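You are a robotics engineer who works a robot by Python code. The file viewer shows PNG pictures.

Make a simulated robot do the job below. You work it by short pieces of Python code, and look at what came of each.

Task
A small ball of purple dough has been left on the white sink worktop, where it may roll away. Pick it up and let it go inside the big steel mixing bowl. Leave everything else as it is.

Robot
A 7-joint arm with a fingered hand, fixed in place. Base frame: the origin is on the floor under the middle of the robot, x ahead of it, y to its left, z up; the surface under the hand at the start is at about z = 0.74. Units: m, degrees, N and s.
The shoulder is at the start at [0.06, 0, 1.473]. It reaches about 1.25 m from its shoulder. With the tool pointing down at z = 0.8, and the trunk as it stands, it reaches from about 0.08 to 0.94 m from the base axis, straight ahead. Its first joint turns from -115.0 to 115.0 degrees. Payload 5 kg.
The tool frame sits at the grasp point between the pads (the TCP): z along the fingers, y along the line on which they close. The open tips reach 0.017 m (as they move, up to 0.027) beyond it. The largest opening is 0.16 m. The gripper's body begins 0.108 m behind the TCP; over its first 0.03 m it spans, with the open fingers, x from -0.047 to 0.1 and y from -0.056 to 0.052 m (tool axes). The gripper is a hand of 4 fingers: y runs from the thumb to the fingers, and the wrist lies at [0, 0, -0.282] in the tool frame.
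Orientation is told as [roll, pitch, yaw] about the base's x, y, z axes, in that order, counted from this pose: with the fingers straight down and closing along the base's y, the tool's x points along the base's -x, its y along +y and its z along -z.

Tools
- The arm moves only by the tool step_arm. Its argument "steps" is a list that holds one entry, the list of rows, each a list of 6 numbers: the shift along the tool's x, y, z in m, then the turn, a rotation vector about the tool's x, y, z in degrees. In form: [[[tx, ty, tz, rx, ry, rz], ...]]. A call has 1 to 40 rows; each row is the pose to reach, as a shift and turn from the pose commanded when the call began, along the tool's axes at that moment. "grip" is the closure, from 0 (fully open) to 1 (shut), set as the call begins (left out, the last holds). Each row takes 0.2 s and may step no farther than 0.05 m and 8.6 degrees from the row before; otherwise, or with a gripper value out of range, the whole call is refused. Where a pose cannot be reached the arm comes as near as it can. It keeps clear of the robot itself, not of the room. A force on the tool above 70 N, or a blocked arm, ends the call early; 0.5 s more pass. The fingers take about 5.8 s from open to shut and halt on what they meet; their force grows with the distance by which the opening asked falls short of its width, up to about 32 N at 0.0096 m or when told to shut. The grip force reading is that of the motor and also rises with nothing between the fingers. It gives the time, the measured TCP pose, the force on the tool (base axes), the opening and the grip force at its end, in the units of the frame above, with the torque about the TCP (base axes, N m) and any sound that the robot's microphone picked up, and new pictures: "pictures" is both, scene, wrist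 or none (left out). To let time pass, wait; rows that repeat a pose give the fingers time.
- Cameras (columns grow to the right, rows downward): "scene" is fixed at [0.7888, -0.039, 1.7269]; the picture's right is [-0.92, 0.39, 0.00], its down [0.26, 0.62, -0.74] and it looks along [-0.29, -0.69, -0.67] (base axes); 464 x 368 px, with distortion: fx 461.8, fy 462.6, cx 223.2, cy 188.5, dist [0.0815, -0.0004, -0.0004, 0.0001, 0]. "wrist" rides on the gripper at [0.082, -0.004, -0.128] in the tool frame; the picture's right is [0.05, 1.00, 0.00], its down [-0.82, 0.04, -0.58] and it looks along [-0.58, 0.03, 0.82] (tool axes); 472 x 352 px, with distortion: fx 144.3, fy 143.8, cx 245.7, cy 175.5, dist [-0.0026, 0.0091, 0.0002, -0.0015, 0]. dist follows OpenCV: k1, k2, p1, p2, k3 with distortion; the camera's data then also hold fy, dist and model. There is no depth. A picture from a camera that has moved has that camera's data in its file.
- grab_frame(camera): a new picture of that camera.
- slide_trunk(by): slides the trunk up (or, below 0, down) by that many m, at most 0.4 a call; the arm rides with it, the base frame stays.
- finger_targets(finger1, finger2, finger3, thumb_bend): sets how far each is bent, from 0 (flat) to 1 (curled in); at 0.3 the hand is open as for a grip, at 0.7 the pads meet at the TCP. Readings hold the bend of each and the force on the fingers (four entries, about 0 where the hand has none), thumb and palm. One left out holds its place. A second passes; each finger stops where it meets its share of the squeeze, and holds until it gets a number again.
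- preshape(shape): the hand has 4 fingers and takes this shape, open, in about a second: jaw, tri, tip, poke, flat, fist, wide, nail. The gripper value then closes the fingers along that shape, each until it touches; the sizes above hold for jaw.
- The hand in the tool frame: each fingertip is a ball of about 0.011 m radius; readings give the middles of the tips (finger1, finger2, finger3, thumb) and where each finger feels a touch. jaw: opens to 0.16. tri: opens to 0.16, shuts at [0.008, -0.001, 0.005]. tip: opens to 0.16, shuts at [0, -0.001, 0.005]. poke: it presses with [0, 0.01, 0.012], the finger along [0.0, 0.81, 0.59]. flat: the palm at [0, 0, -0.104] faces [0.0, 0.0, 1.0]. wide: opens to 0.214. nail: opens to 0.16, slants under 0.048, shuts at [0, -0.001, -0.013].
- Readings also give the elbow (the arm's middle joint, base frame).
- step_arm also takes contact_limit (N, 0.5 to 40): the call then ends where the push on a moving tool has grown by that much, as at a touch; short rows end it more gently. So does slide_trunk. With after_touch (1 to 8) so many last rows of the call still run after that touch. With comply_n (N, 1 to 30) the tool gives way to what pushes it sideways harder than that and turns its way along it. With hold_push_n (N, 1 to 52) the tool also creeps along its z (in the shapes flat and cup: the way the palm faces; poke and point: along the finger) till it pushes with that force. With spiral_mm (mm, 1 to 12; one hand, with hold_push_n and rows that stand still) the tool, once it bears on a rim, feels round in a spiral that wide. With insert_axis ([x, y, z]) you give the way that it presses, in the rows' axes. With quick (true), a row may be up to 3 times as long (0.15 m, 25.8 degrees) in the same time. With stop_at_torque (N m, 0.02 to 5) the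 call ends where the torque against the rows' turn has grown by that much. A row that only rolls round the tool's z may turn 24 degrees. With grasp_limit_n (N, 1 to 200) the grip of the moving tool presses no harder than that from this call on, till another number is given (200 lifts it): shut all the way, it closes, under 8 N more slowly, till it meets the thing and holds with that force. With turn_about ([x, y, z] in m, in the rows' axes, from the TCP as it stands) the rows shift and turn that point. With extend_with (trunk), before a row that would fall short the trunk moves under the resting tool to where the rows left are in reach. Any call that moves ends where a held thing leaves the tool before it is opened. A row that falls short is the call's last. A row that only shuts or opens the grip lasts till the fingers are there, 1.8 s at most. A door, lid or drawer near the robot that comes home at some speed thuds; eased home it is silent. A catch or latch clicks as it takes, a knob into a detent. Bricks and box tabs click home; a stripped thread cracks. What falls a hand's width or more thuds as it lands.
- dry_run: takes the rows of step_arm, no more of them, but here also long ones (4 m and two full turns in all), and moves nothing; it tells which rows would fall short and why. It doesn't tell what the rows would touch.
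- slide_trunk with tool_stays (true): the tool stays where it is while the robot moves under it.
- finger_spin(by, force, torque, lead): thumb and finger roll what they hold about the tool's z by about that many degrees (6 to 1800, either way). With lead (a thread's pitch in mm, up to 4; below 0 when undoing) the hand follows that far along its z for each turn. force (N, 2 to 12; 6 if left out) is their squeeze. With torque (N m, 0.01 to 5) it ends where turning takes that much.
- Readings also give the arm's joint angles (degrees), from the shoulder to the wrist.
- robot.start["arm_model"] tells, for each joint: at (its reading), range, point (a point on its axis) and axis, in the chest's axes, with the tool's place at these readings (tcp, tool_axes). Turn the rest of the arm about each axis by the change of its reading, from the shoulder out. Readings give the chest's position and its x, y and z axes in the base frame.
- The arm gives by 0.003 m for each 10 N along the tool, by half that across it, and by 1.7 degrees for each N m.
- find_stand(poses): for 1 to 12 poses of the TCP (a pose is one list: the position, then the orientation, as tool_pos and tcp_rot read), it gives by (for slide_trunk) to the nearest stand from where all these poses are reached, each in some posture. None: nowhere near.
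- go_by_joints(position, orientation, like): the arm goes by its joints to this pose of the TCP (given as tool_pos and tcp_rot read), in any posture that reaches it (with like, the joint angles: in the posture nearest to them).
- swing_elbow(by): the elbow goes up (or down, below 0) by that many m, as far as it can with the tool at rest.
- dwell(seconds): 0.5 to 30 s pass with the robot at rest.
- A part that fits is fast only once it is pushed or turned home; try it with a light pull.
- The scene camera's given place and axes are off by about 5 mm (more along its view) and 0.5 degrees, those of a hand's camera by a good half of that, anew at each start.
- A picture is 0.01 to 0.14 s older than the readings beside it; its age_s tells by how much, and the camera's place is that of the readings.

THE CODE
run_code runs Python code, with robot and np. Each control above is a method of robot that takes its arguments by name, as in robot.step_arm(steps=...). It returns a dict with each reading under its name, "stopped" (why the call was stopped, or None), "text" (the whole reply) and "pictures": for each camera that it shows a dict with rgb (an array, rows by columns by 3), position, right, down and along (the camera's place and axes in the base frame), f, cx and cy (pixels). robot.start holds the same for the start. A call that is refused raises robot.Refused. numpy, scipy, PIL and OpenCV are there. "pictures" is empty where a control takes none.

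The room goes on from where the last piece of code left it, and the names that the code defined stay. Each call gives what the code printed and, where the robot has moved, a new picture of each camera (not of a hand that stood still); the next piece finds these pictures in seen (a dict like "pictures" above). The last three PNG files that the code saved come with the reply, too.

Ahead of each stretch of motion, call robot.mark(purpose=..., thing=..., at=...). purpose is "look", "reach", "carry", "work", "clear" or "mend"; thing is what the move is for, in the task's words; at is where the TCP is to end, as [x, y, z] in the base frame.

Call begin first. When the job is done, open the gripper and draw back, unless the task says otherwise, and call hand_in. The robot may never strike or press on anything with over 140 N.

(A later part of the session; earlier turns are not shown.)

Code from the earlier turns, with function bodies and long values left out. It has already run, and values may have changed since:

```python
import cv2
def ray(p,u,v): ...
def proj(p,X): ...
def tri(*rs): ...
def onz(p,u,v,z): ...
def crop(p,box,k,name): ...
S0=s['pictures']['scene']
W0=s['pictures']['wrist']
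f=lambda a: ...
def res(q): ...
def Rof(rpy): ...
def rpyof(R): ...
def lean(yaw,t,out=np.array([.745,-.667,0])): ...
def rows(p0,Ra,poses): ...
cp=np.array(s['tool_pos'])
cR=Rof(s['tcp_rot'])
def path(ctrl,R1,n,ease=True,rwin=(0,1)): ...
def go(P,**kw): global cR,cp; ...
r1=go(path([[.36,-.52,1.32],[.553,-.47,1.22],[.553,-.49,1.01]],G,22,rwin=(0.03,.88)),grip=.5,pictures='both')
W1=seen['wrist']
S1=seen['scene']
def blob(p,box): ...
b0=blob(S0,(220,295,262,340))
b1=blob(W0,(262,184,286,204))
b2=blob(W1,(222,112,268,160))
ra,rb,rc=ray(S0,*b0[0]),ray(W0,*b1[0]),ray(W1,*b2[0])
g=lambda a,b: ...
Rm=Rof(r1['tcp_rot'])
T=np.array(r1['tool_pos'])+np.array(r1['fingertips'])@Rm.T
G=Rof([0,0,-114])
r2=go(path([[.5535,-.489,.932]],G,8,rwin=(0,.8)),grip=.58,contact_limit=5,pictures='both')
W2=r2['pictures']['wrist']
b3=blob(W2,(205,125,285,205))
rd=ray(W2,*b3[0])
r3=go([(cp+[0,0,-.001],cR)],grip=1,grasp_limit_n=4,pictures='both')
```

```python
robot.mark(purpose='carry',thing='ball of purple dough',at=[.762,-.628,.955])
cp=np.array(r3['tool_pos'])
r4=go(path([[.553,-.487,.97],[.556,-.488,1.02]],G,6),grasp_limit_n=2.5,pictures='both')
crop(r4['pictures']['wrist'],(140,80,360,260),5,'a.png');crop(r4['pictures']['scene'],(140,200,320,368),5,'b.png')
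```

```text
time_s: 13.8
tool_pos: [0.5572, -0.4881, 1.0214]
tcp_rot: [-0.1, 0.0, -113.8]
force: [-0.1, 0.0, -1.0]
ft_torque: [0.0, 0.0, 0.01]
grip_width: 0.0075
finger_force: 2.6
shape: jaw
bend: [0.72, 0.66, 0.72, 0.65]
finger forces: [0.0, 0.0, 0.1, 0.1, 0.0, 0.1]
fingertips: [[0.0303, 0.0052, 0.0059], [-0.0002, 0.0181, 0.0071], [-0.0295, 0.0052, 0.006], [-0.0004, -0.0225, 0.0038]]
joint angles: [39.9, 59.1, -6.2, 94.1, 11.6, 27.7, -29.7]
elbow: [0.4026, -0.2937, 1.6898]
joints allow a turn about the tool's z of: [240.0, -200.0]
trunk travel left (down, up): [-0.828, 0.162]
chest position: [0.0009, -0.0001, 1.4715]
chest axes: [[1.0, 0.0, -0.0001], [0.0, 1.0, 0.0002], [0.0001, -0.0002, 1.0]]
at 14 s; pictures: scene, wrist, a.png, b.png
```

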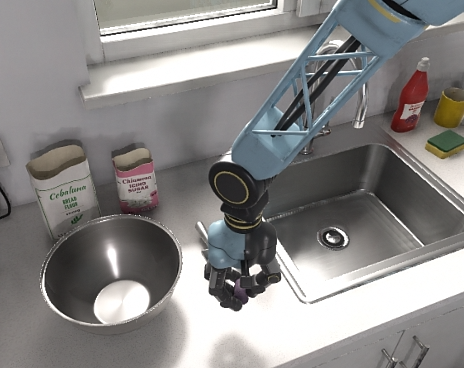

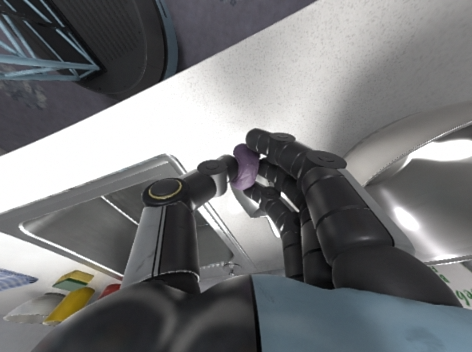

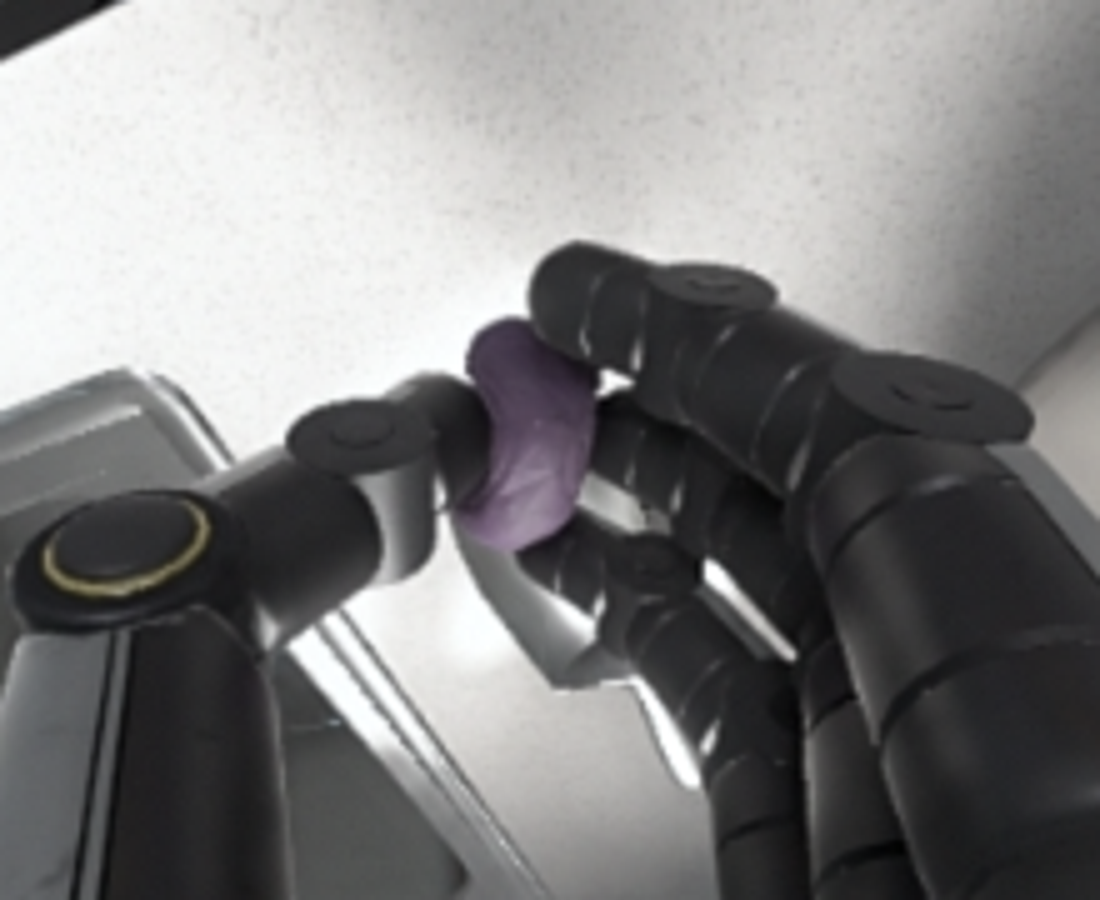

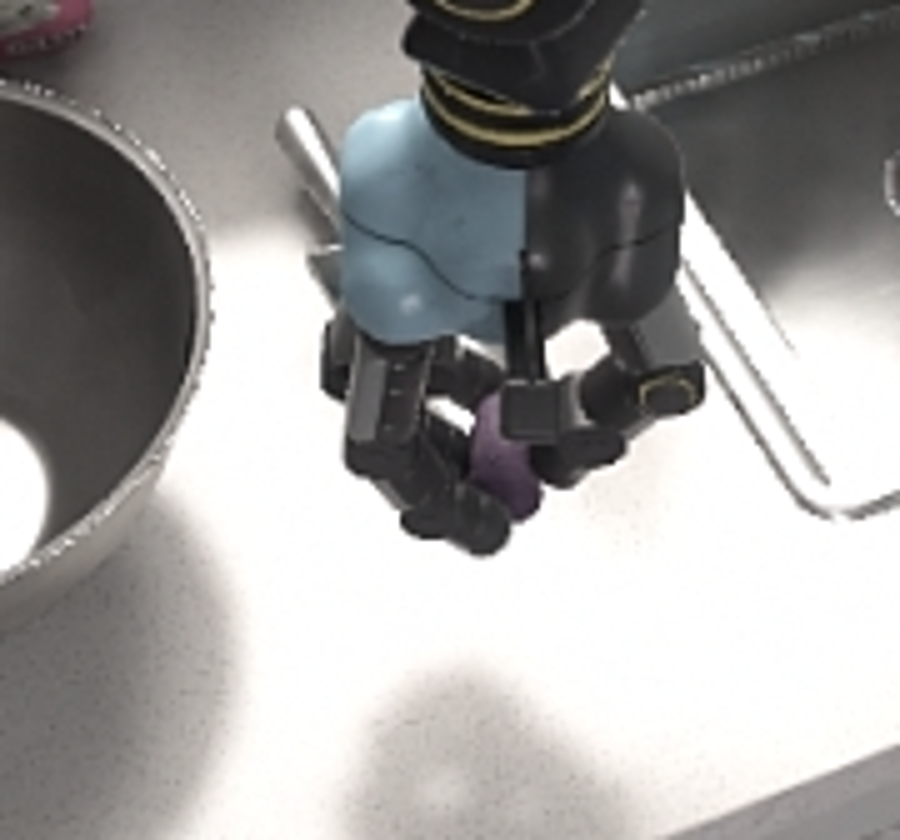

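```python
L=lean(-118,10)
P=path([[.56,-.49,1.17],[.75,-.62,1.19],[.757,-.623,1.08],[.76,-.626,.99]],L,17,rwin=(0,.6))
H=np.array([[x,y,z] for x in(-.05,0,.05) for y,z in[(0,.03),(.03,.015),(-.03,.015),(.07,-.04),(-.075,-.04),(.06,-.11),(-.06,-.11)]]+[[.1,0,-.108]])
def clr(p,R):
    Q=p+H@R.T;rr=np.linalg.norm(Q[:,:2]-[.762,-.627],axis=1)
    return np.min(np.hypot(rr-.131,Q[:,2]-1.04)),Q[:,2].min()
c=np.array([[*p,*clr(p,R)] for p,R in P]);print(c)
d=robot.dry_run(steps=[rows(cp,cR,P+[(np.array([.762,-.628,.945]),L)])])['text'];print(d)
if c[:,3].min()>.025 and 'every row' in d:
    r5=go(P,pictures='both')
    crop(r5['pictures']['wrist'],(60,20,420,300),3,'a.png');crop(r5['pictures']['scene'],(10,150,270,368),4,'b.png')
```

```text
[[ 0.5566 -0.4884  1.0301  0.0533  1.    ]
 [ 0.5588 -0.4898  1.0452  0.0625  1.0149]
 [ 0.564  -0.4933  1.064   0.0753  1.0336]
 [ 0.5737 -0.4998  1.0846  0.0709  1.054 ]
 [ 0.5886 -0.5098  1.1046  0.0699  1.0738]
 [ 0.6084 -0.5232  1.1215  0.0731  1.0905]
 [ 0.6321 -0.5393  1.1335  0.0675  1.1023]
 [ 0.6583 -0.557   1.1389  0.0677  1.1075]
 [ 0.685  -0.5752  1.1367  0.0699  1.1051]
 [ 0.71   -0.592   1.1259  0.069   1.0943]
 [ 0.7305 -0.6058  1.1071  0.0654  1.0755]
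 [ 0.7446 -0.6153  1.0833  0.0645  1.0517]
 [ 0.7528 -0.6208  1.0583  0.05    1.0267]
 [ 0.7569 -0.6237  1.0351  0.036   1.0035]
 [ 0.7588 -0.625   1.0154  0.0322  0.9838]
 [ 0.7596 -0.6257  1.0001  0.0361  0.9685]
 [ 0.76   -0.626   0.99    0.0407  0.9584]]
every row is in reach
fingertips at the last pose, as now bent (base frame): [[0.783, -0.604, 0.94], [0.78, -0.636, 0.943], [0.755, -0.657, 0.943], [0.745, -0.618, 0.939]]
time_s: 17.7
tool_pos: [0.7614, -0.625, 0.9879]
tcp_rot: [9.6, -2.2, -118.3]
force: [-0.6, -0.1, -0.8]
ft_torque: [0.04, -0.03, 0.02]
grip_width: 0.0077
finger_force: 2.2
shape: jaw
bend: [0.72, 0.67, 0.72, 0.65]
finger forces: [0.0, 0.0, 0.1, 0.0, 0.1, 0.0]
fingertips: [[0.0303, 0.0052, 0.0059], [-0.0008, 0.0168, 0.0074], [-0.03, 0.0044, 0.0056], [-0.0002, -0.0213, 0.0041]]
joint angles: [38.1, 81.0, -9.5, 46.6, 13.1, 43.3, -19.5]
elbow: [0.4498, -0.3145, 1.5089]
joints allow a turn about the tool's z of: [210.0, -170.0]
trunk travel left (down, up): [-0.828, 0.162]
chest position: [0.0009, -0.0001, 1.472]
chest axes: [[1.0, 0.0, -0.0001], [0.0, 1.0, 0.0002], [0.0001, -0.0002, 1.0]]
at 18 s; pictures: scene, wrist, a.png, b.png
```

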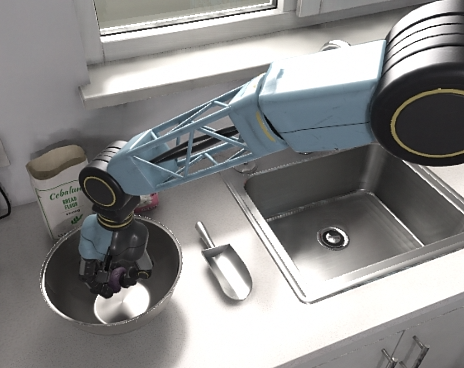

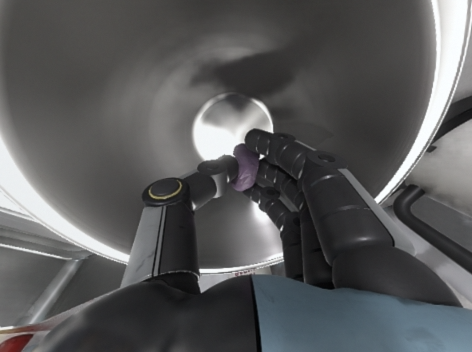

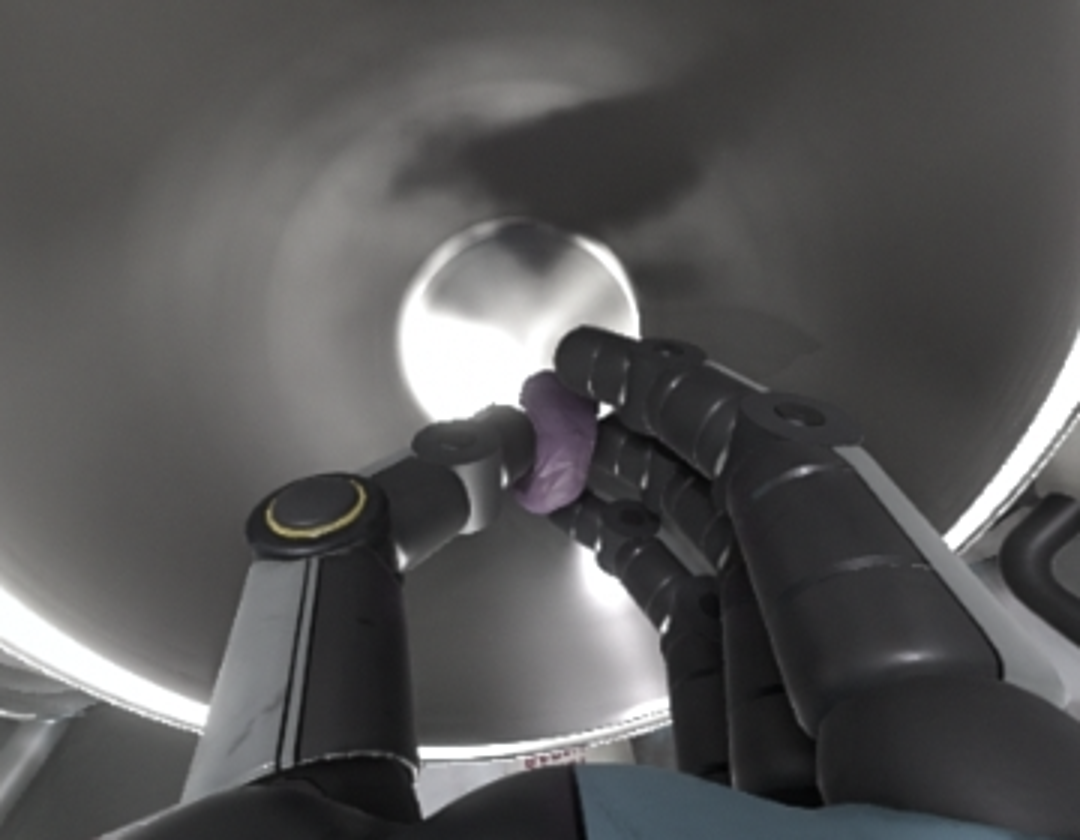

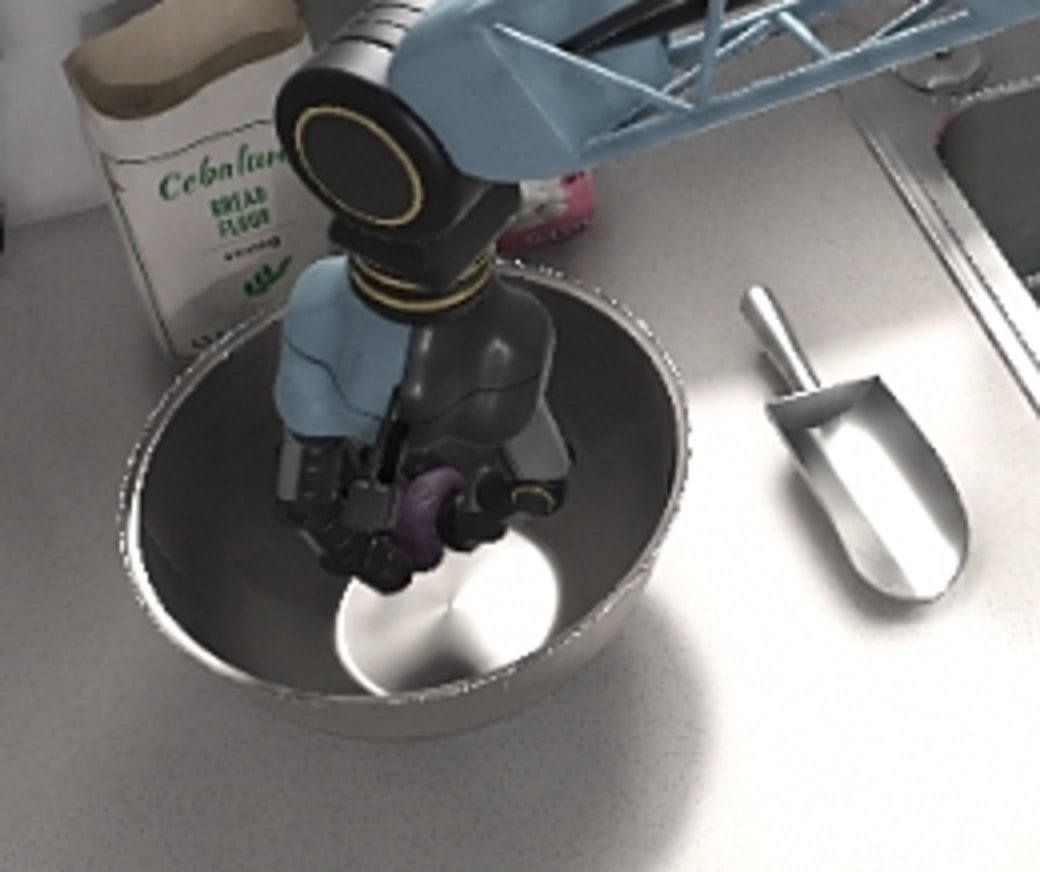

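```python
W5=r5['pictures']['wrist']
B,e=tri(ray(S0,f(366),f(908)),ray(W5,60+519/3-.5,20+335/3-.5));print(B,e)
r6=go(path([[.76,-.626,max(.944,B[2]+.03)]],L,4),contact_limit=3)
robot.mark(purpose='clear',thing='ball of purple dough',at=[.70,-.57,1.17])
r7=go([(cp,cR)],grip=.6,pictures='both')
crop(r7['pictures']['wrist'],(60,20,420,300),3,'a.png');crop(r7['pictures']['scene'],(10,150,270,368),4,'b.png')
```

```text
[ 0.7671 -0.5935  0.9659] [0.0006, 0.0006]
time_s: 18.8
tool_pos: [0.7617, -0.6256, 0.9975]
tcp_rot: [9.6, -2.2, -118.2]
force: [-0.2, 0.0, 0.1]
ft_torque: [0.0, -0.03, -0.01]
grip_width: 0.0077
finger_force: 2.9
shape: jaw
bend: [0.72, 0.67, 0.72, 0.65]
finger forces: [0.0, 0.1, 0.0, 0.1, 0.0, 0.1]
fingertips: [[0.0303, 0.0052, 0.0059], [-0.0008, 0.0168, 0.0074], [-0.03, 0.0044, 0.0056], [-0.0002, -0.0213, 0.0041]]
joint angles: [38.0, 80.0, -9.5, 47.7, 13.1, 43.2, -19.7]
elbow: [0.4492, -0.3147, 1.5196]
joints allow a turn about the tool's z of: [210.0, -170.0]
trunk travel left (down, up): [-0.828, 0.162]
chest position: [0.0008, -0.0001, 1.472]
chest axes: [[1.0, 0.0, 0.0], [0.0, 1.0, 0.0002], [0.0, -0.0002, 1.0]]
time_s: 20.0
tool_pos: [0.7619, -0.6256, 0.9974]
tcp_rot: [9.6, -2.2, -118.2]
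force: [-0.1, 1.3, -0.5]
mean force: [-0.12, -0.09, -0.04]
ft_torque: [0.04, -0.01, 0.07]
grip_width: 0.0638
finger_force: 0.1
shape: jaw
bend: [0.54, 0.54, 0.54, 0.54]
finger forces: [0.0, 0.0, 0.1, 0.0, 0.0, 0.0]
fingertips: [[0.0304, 0.0412, 0.0053], [0.0002, 0.0423, 0.0061], [-0.0301, 0.0433, 0.0057], [-0.0002, -0.045, 0.0043]]
joint angles: [38.0, 80.0, -9.5, 47.6, 13.1, 43.3, -19.6]
elbow: [0.4492, -0.3147, 1.5196]
joints allow a turn about the tool's z of: [210.0, -170.0]
trunk travel left (down, up): [-0.828, 0.162]
chest position: [0.001, -0.0001, 1.472]
chest axes: [[1.0, 0.0, -0.0001], [0.0, 1.0, 0.0002], [0.0001, -0.0002, 1.0]]
at 20 s; pictures: scene, wrist, a.png, b.png
```

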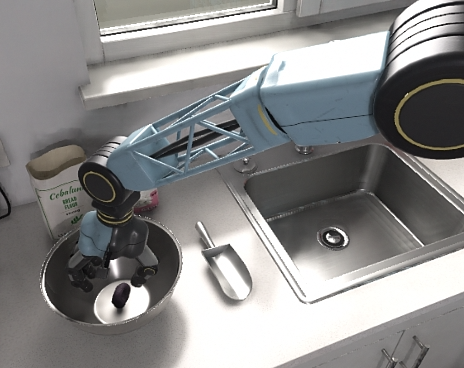

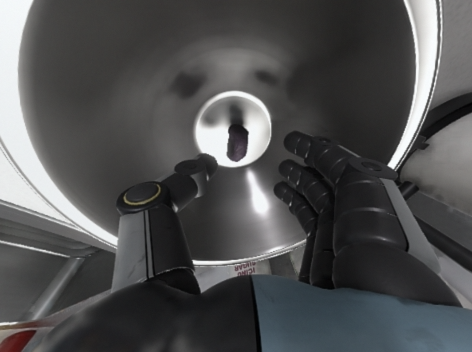

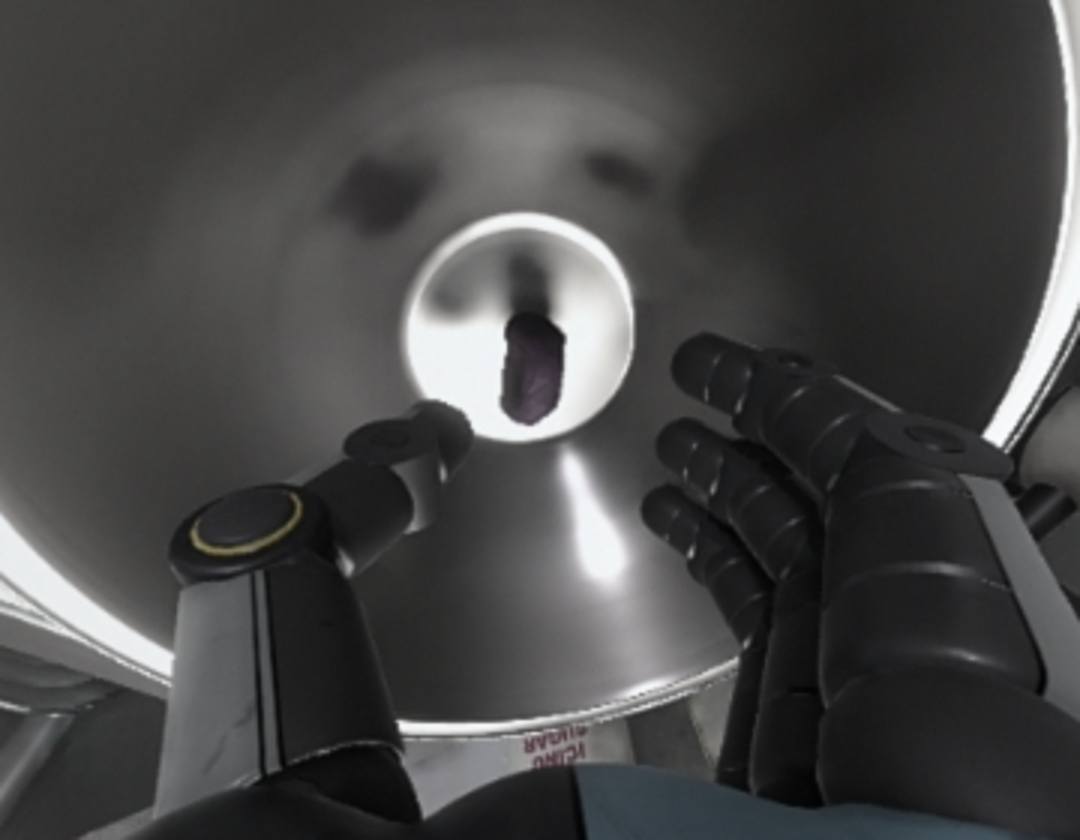

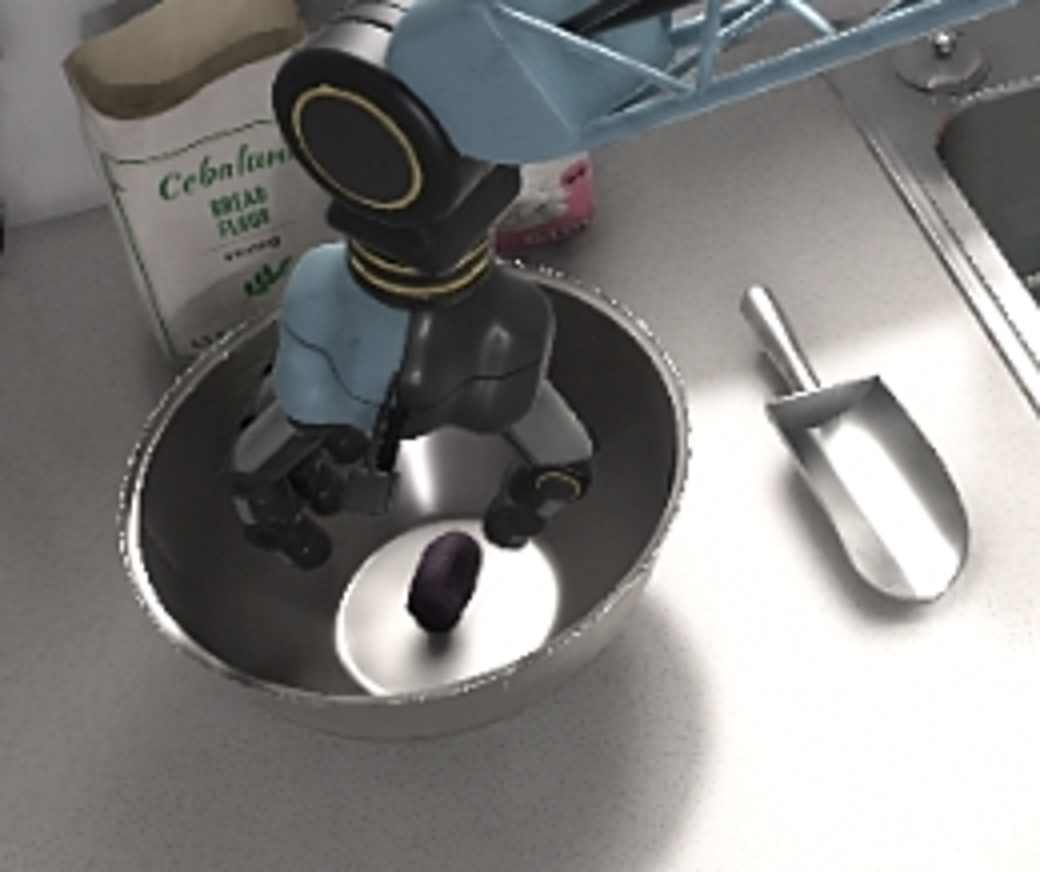

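```python
robot.mark(purpose='clear',thing='ball of purple dough',at=[.66,-.54,1.2])
r8=go(path([[.755,-.622,1.12],[.74,-.61,1.19],[.66,-.54,1.2]],L,11),pictures='both')
crop(r8['pictures']['scene'],(10,120,270,368),4,'b.png');crop(S0,(10,120,270,368),4,'a.png')
```

```text
time_s: 22.7
tool_pos: [0.6621, -0.5416, 1.2024]
tcp_rot: [9.7, -2.2, -118.2]
force: [1.1, -0.9, 0.2]
ft_torque: [0.0, 0.04, -0.02]
grip_width: 0.0639
finger_force: 0.1
shape: jaw
bend: [0.54, 0.54, 0.54, 0.54]
finger forces: [0.1, 0.1, 0.1, 0.0, 0.0, 0.0]
fingertips: [[0.0304, 0.0412, 0.0053], [0.0002, 0.0423, 0.0061], [-0.0301, 0.0433, 0.0057], [-0.0002, -0.045, 0.0043]]
joint angles: [35.5, 48.8, -10.1, 86.1, 13.0, 36.2, -23.4]
elbow: [0.3855, -0.239, 1.7721]
joints allow a turn about the tool's z of: [230.0, -200.0]
trunk travel left (down, up): [-0.828, 0.162]
chest position: [0.0012, -0.0, 1.4715]
chest axes: [[1.0, 0.0, -0.0002], [0.0, 1.0, 0.0001], [0.0002, -0.0001, 1.0]]
at 23 s; pictures: scene, wrist, b.png, a.png
```

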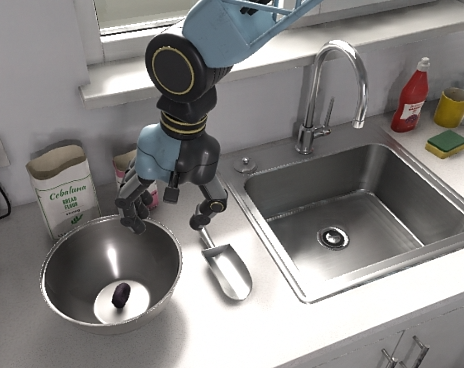

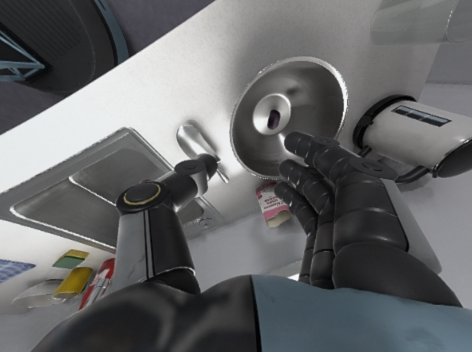

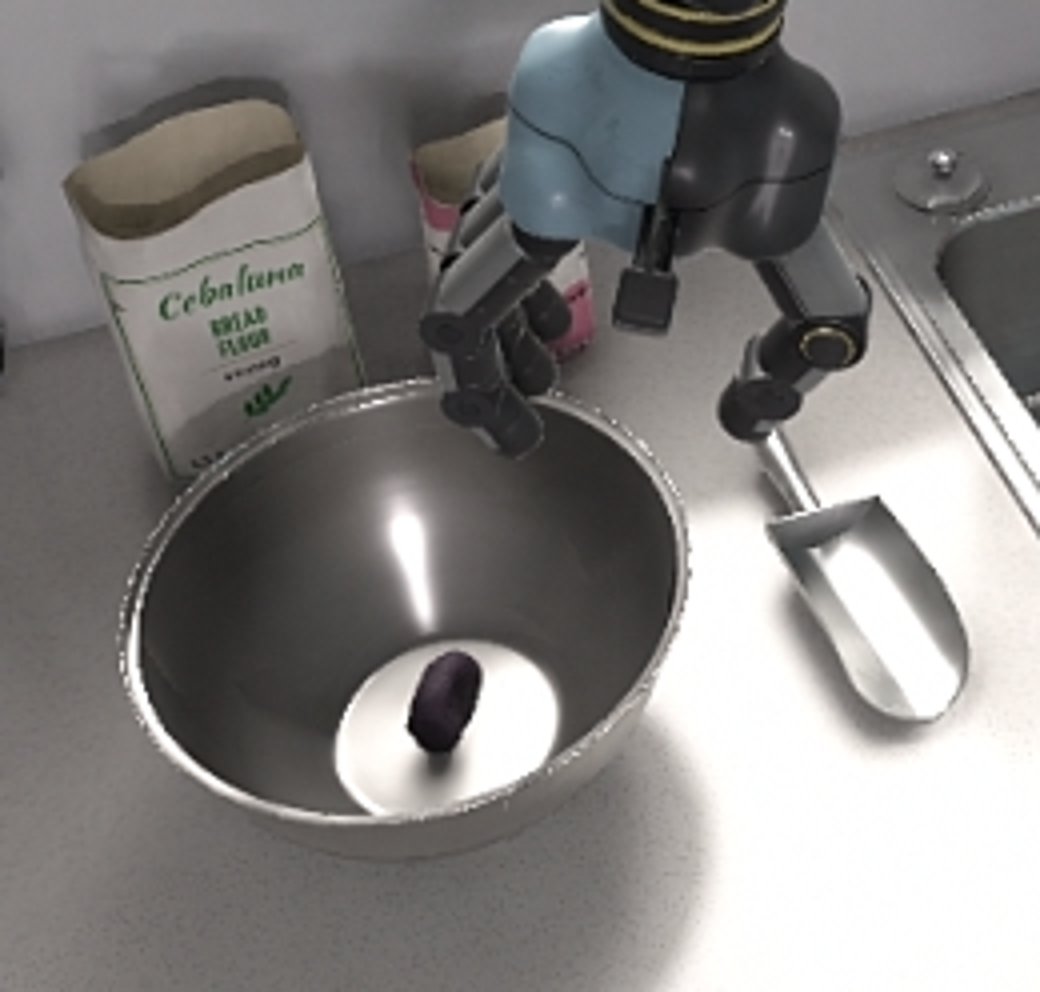

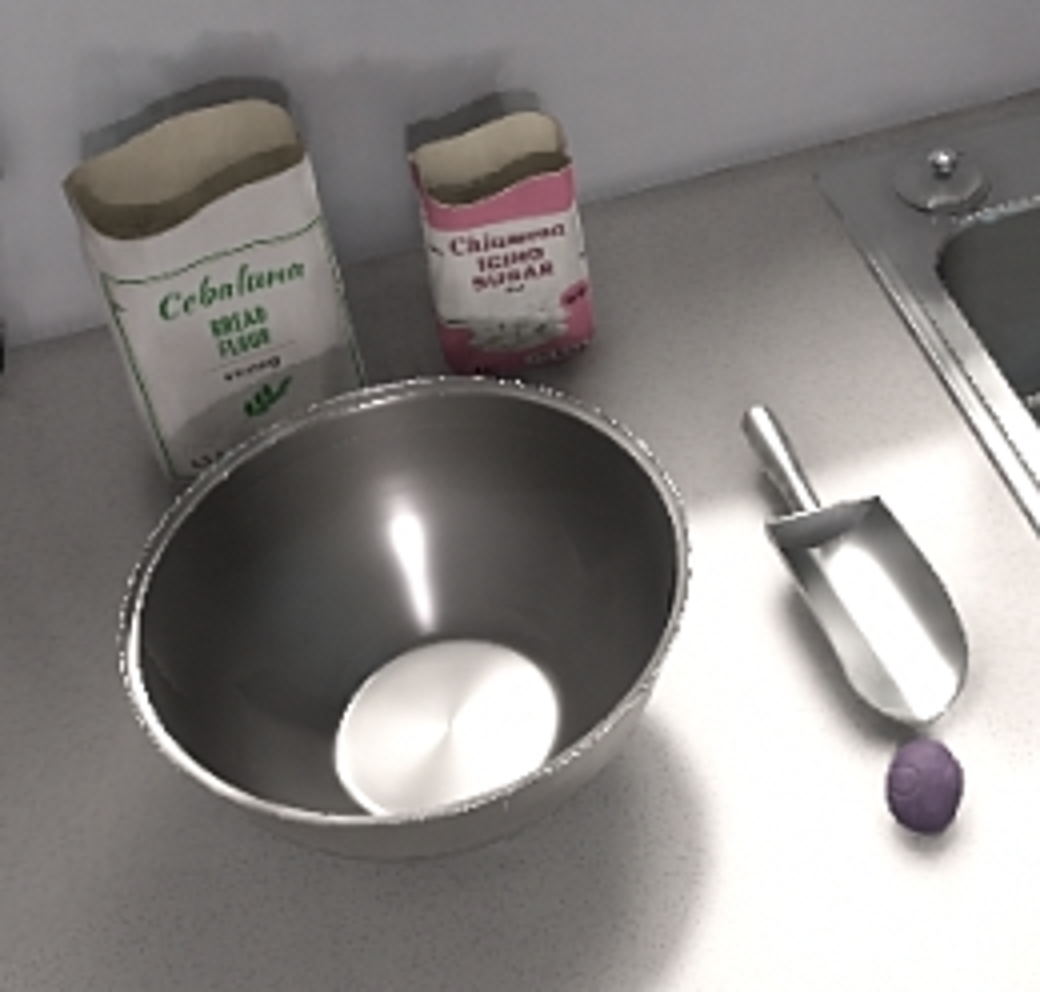

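Request:
hand_in()

```text
Handed in.
```

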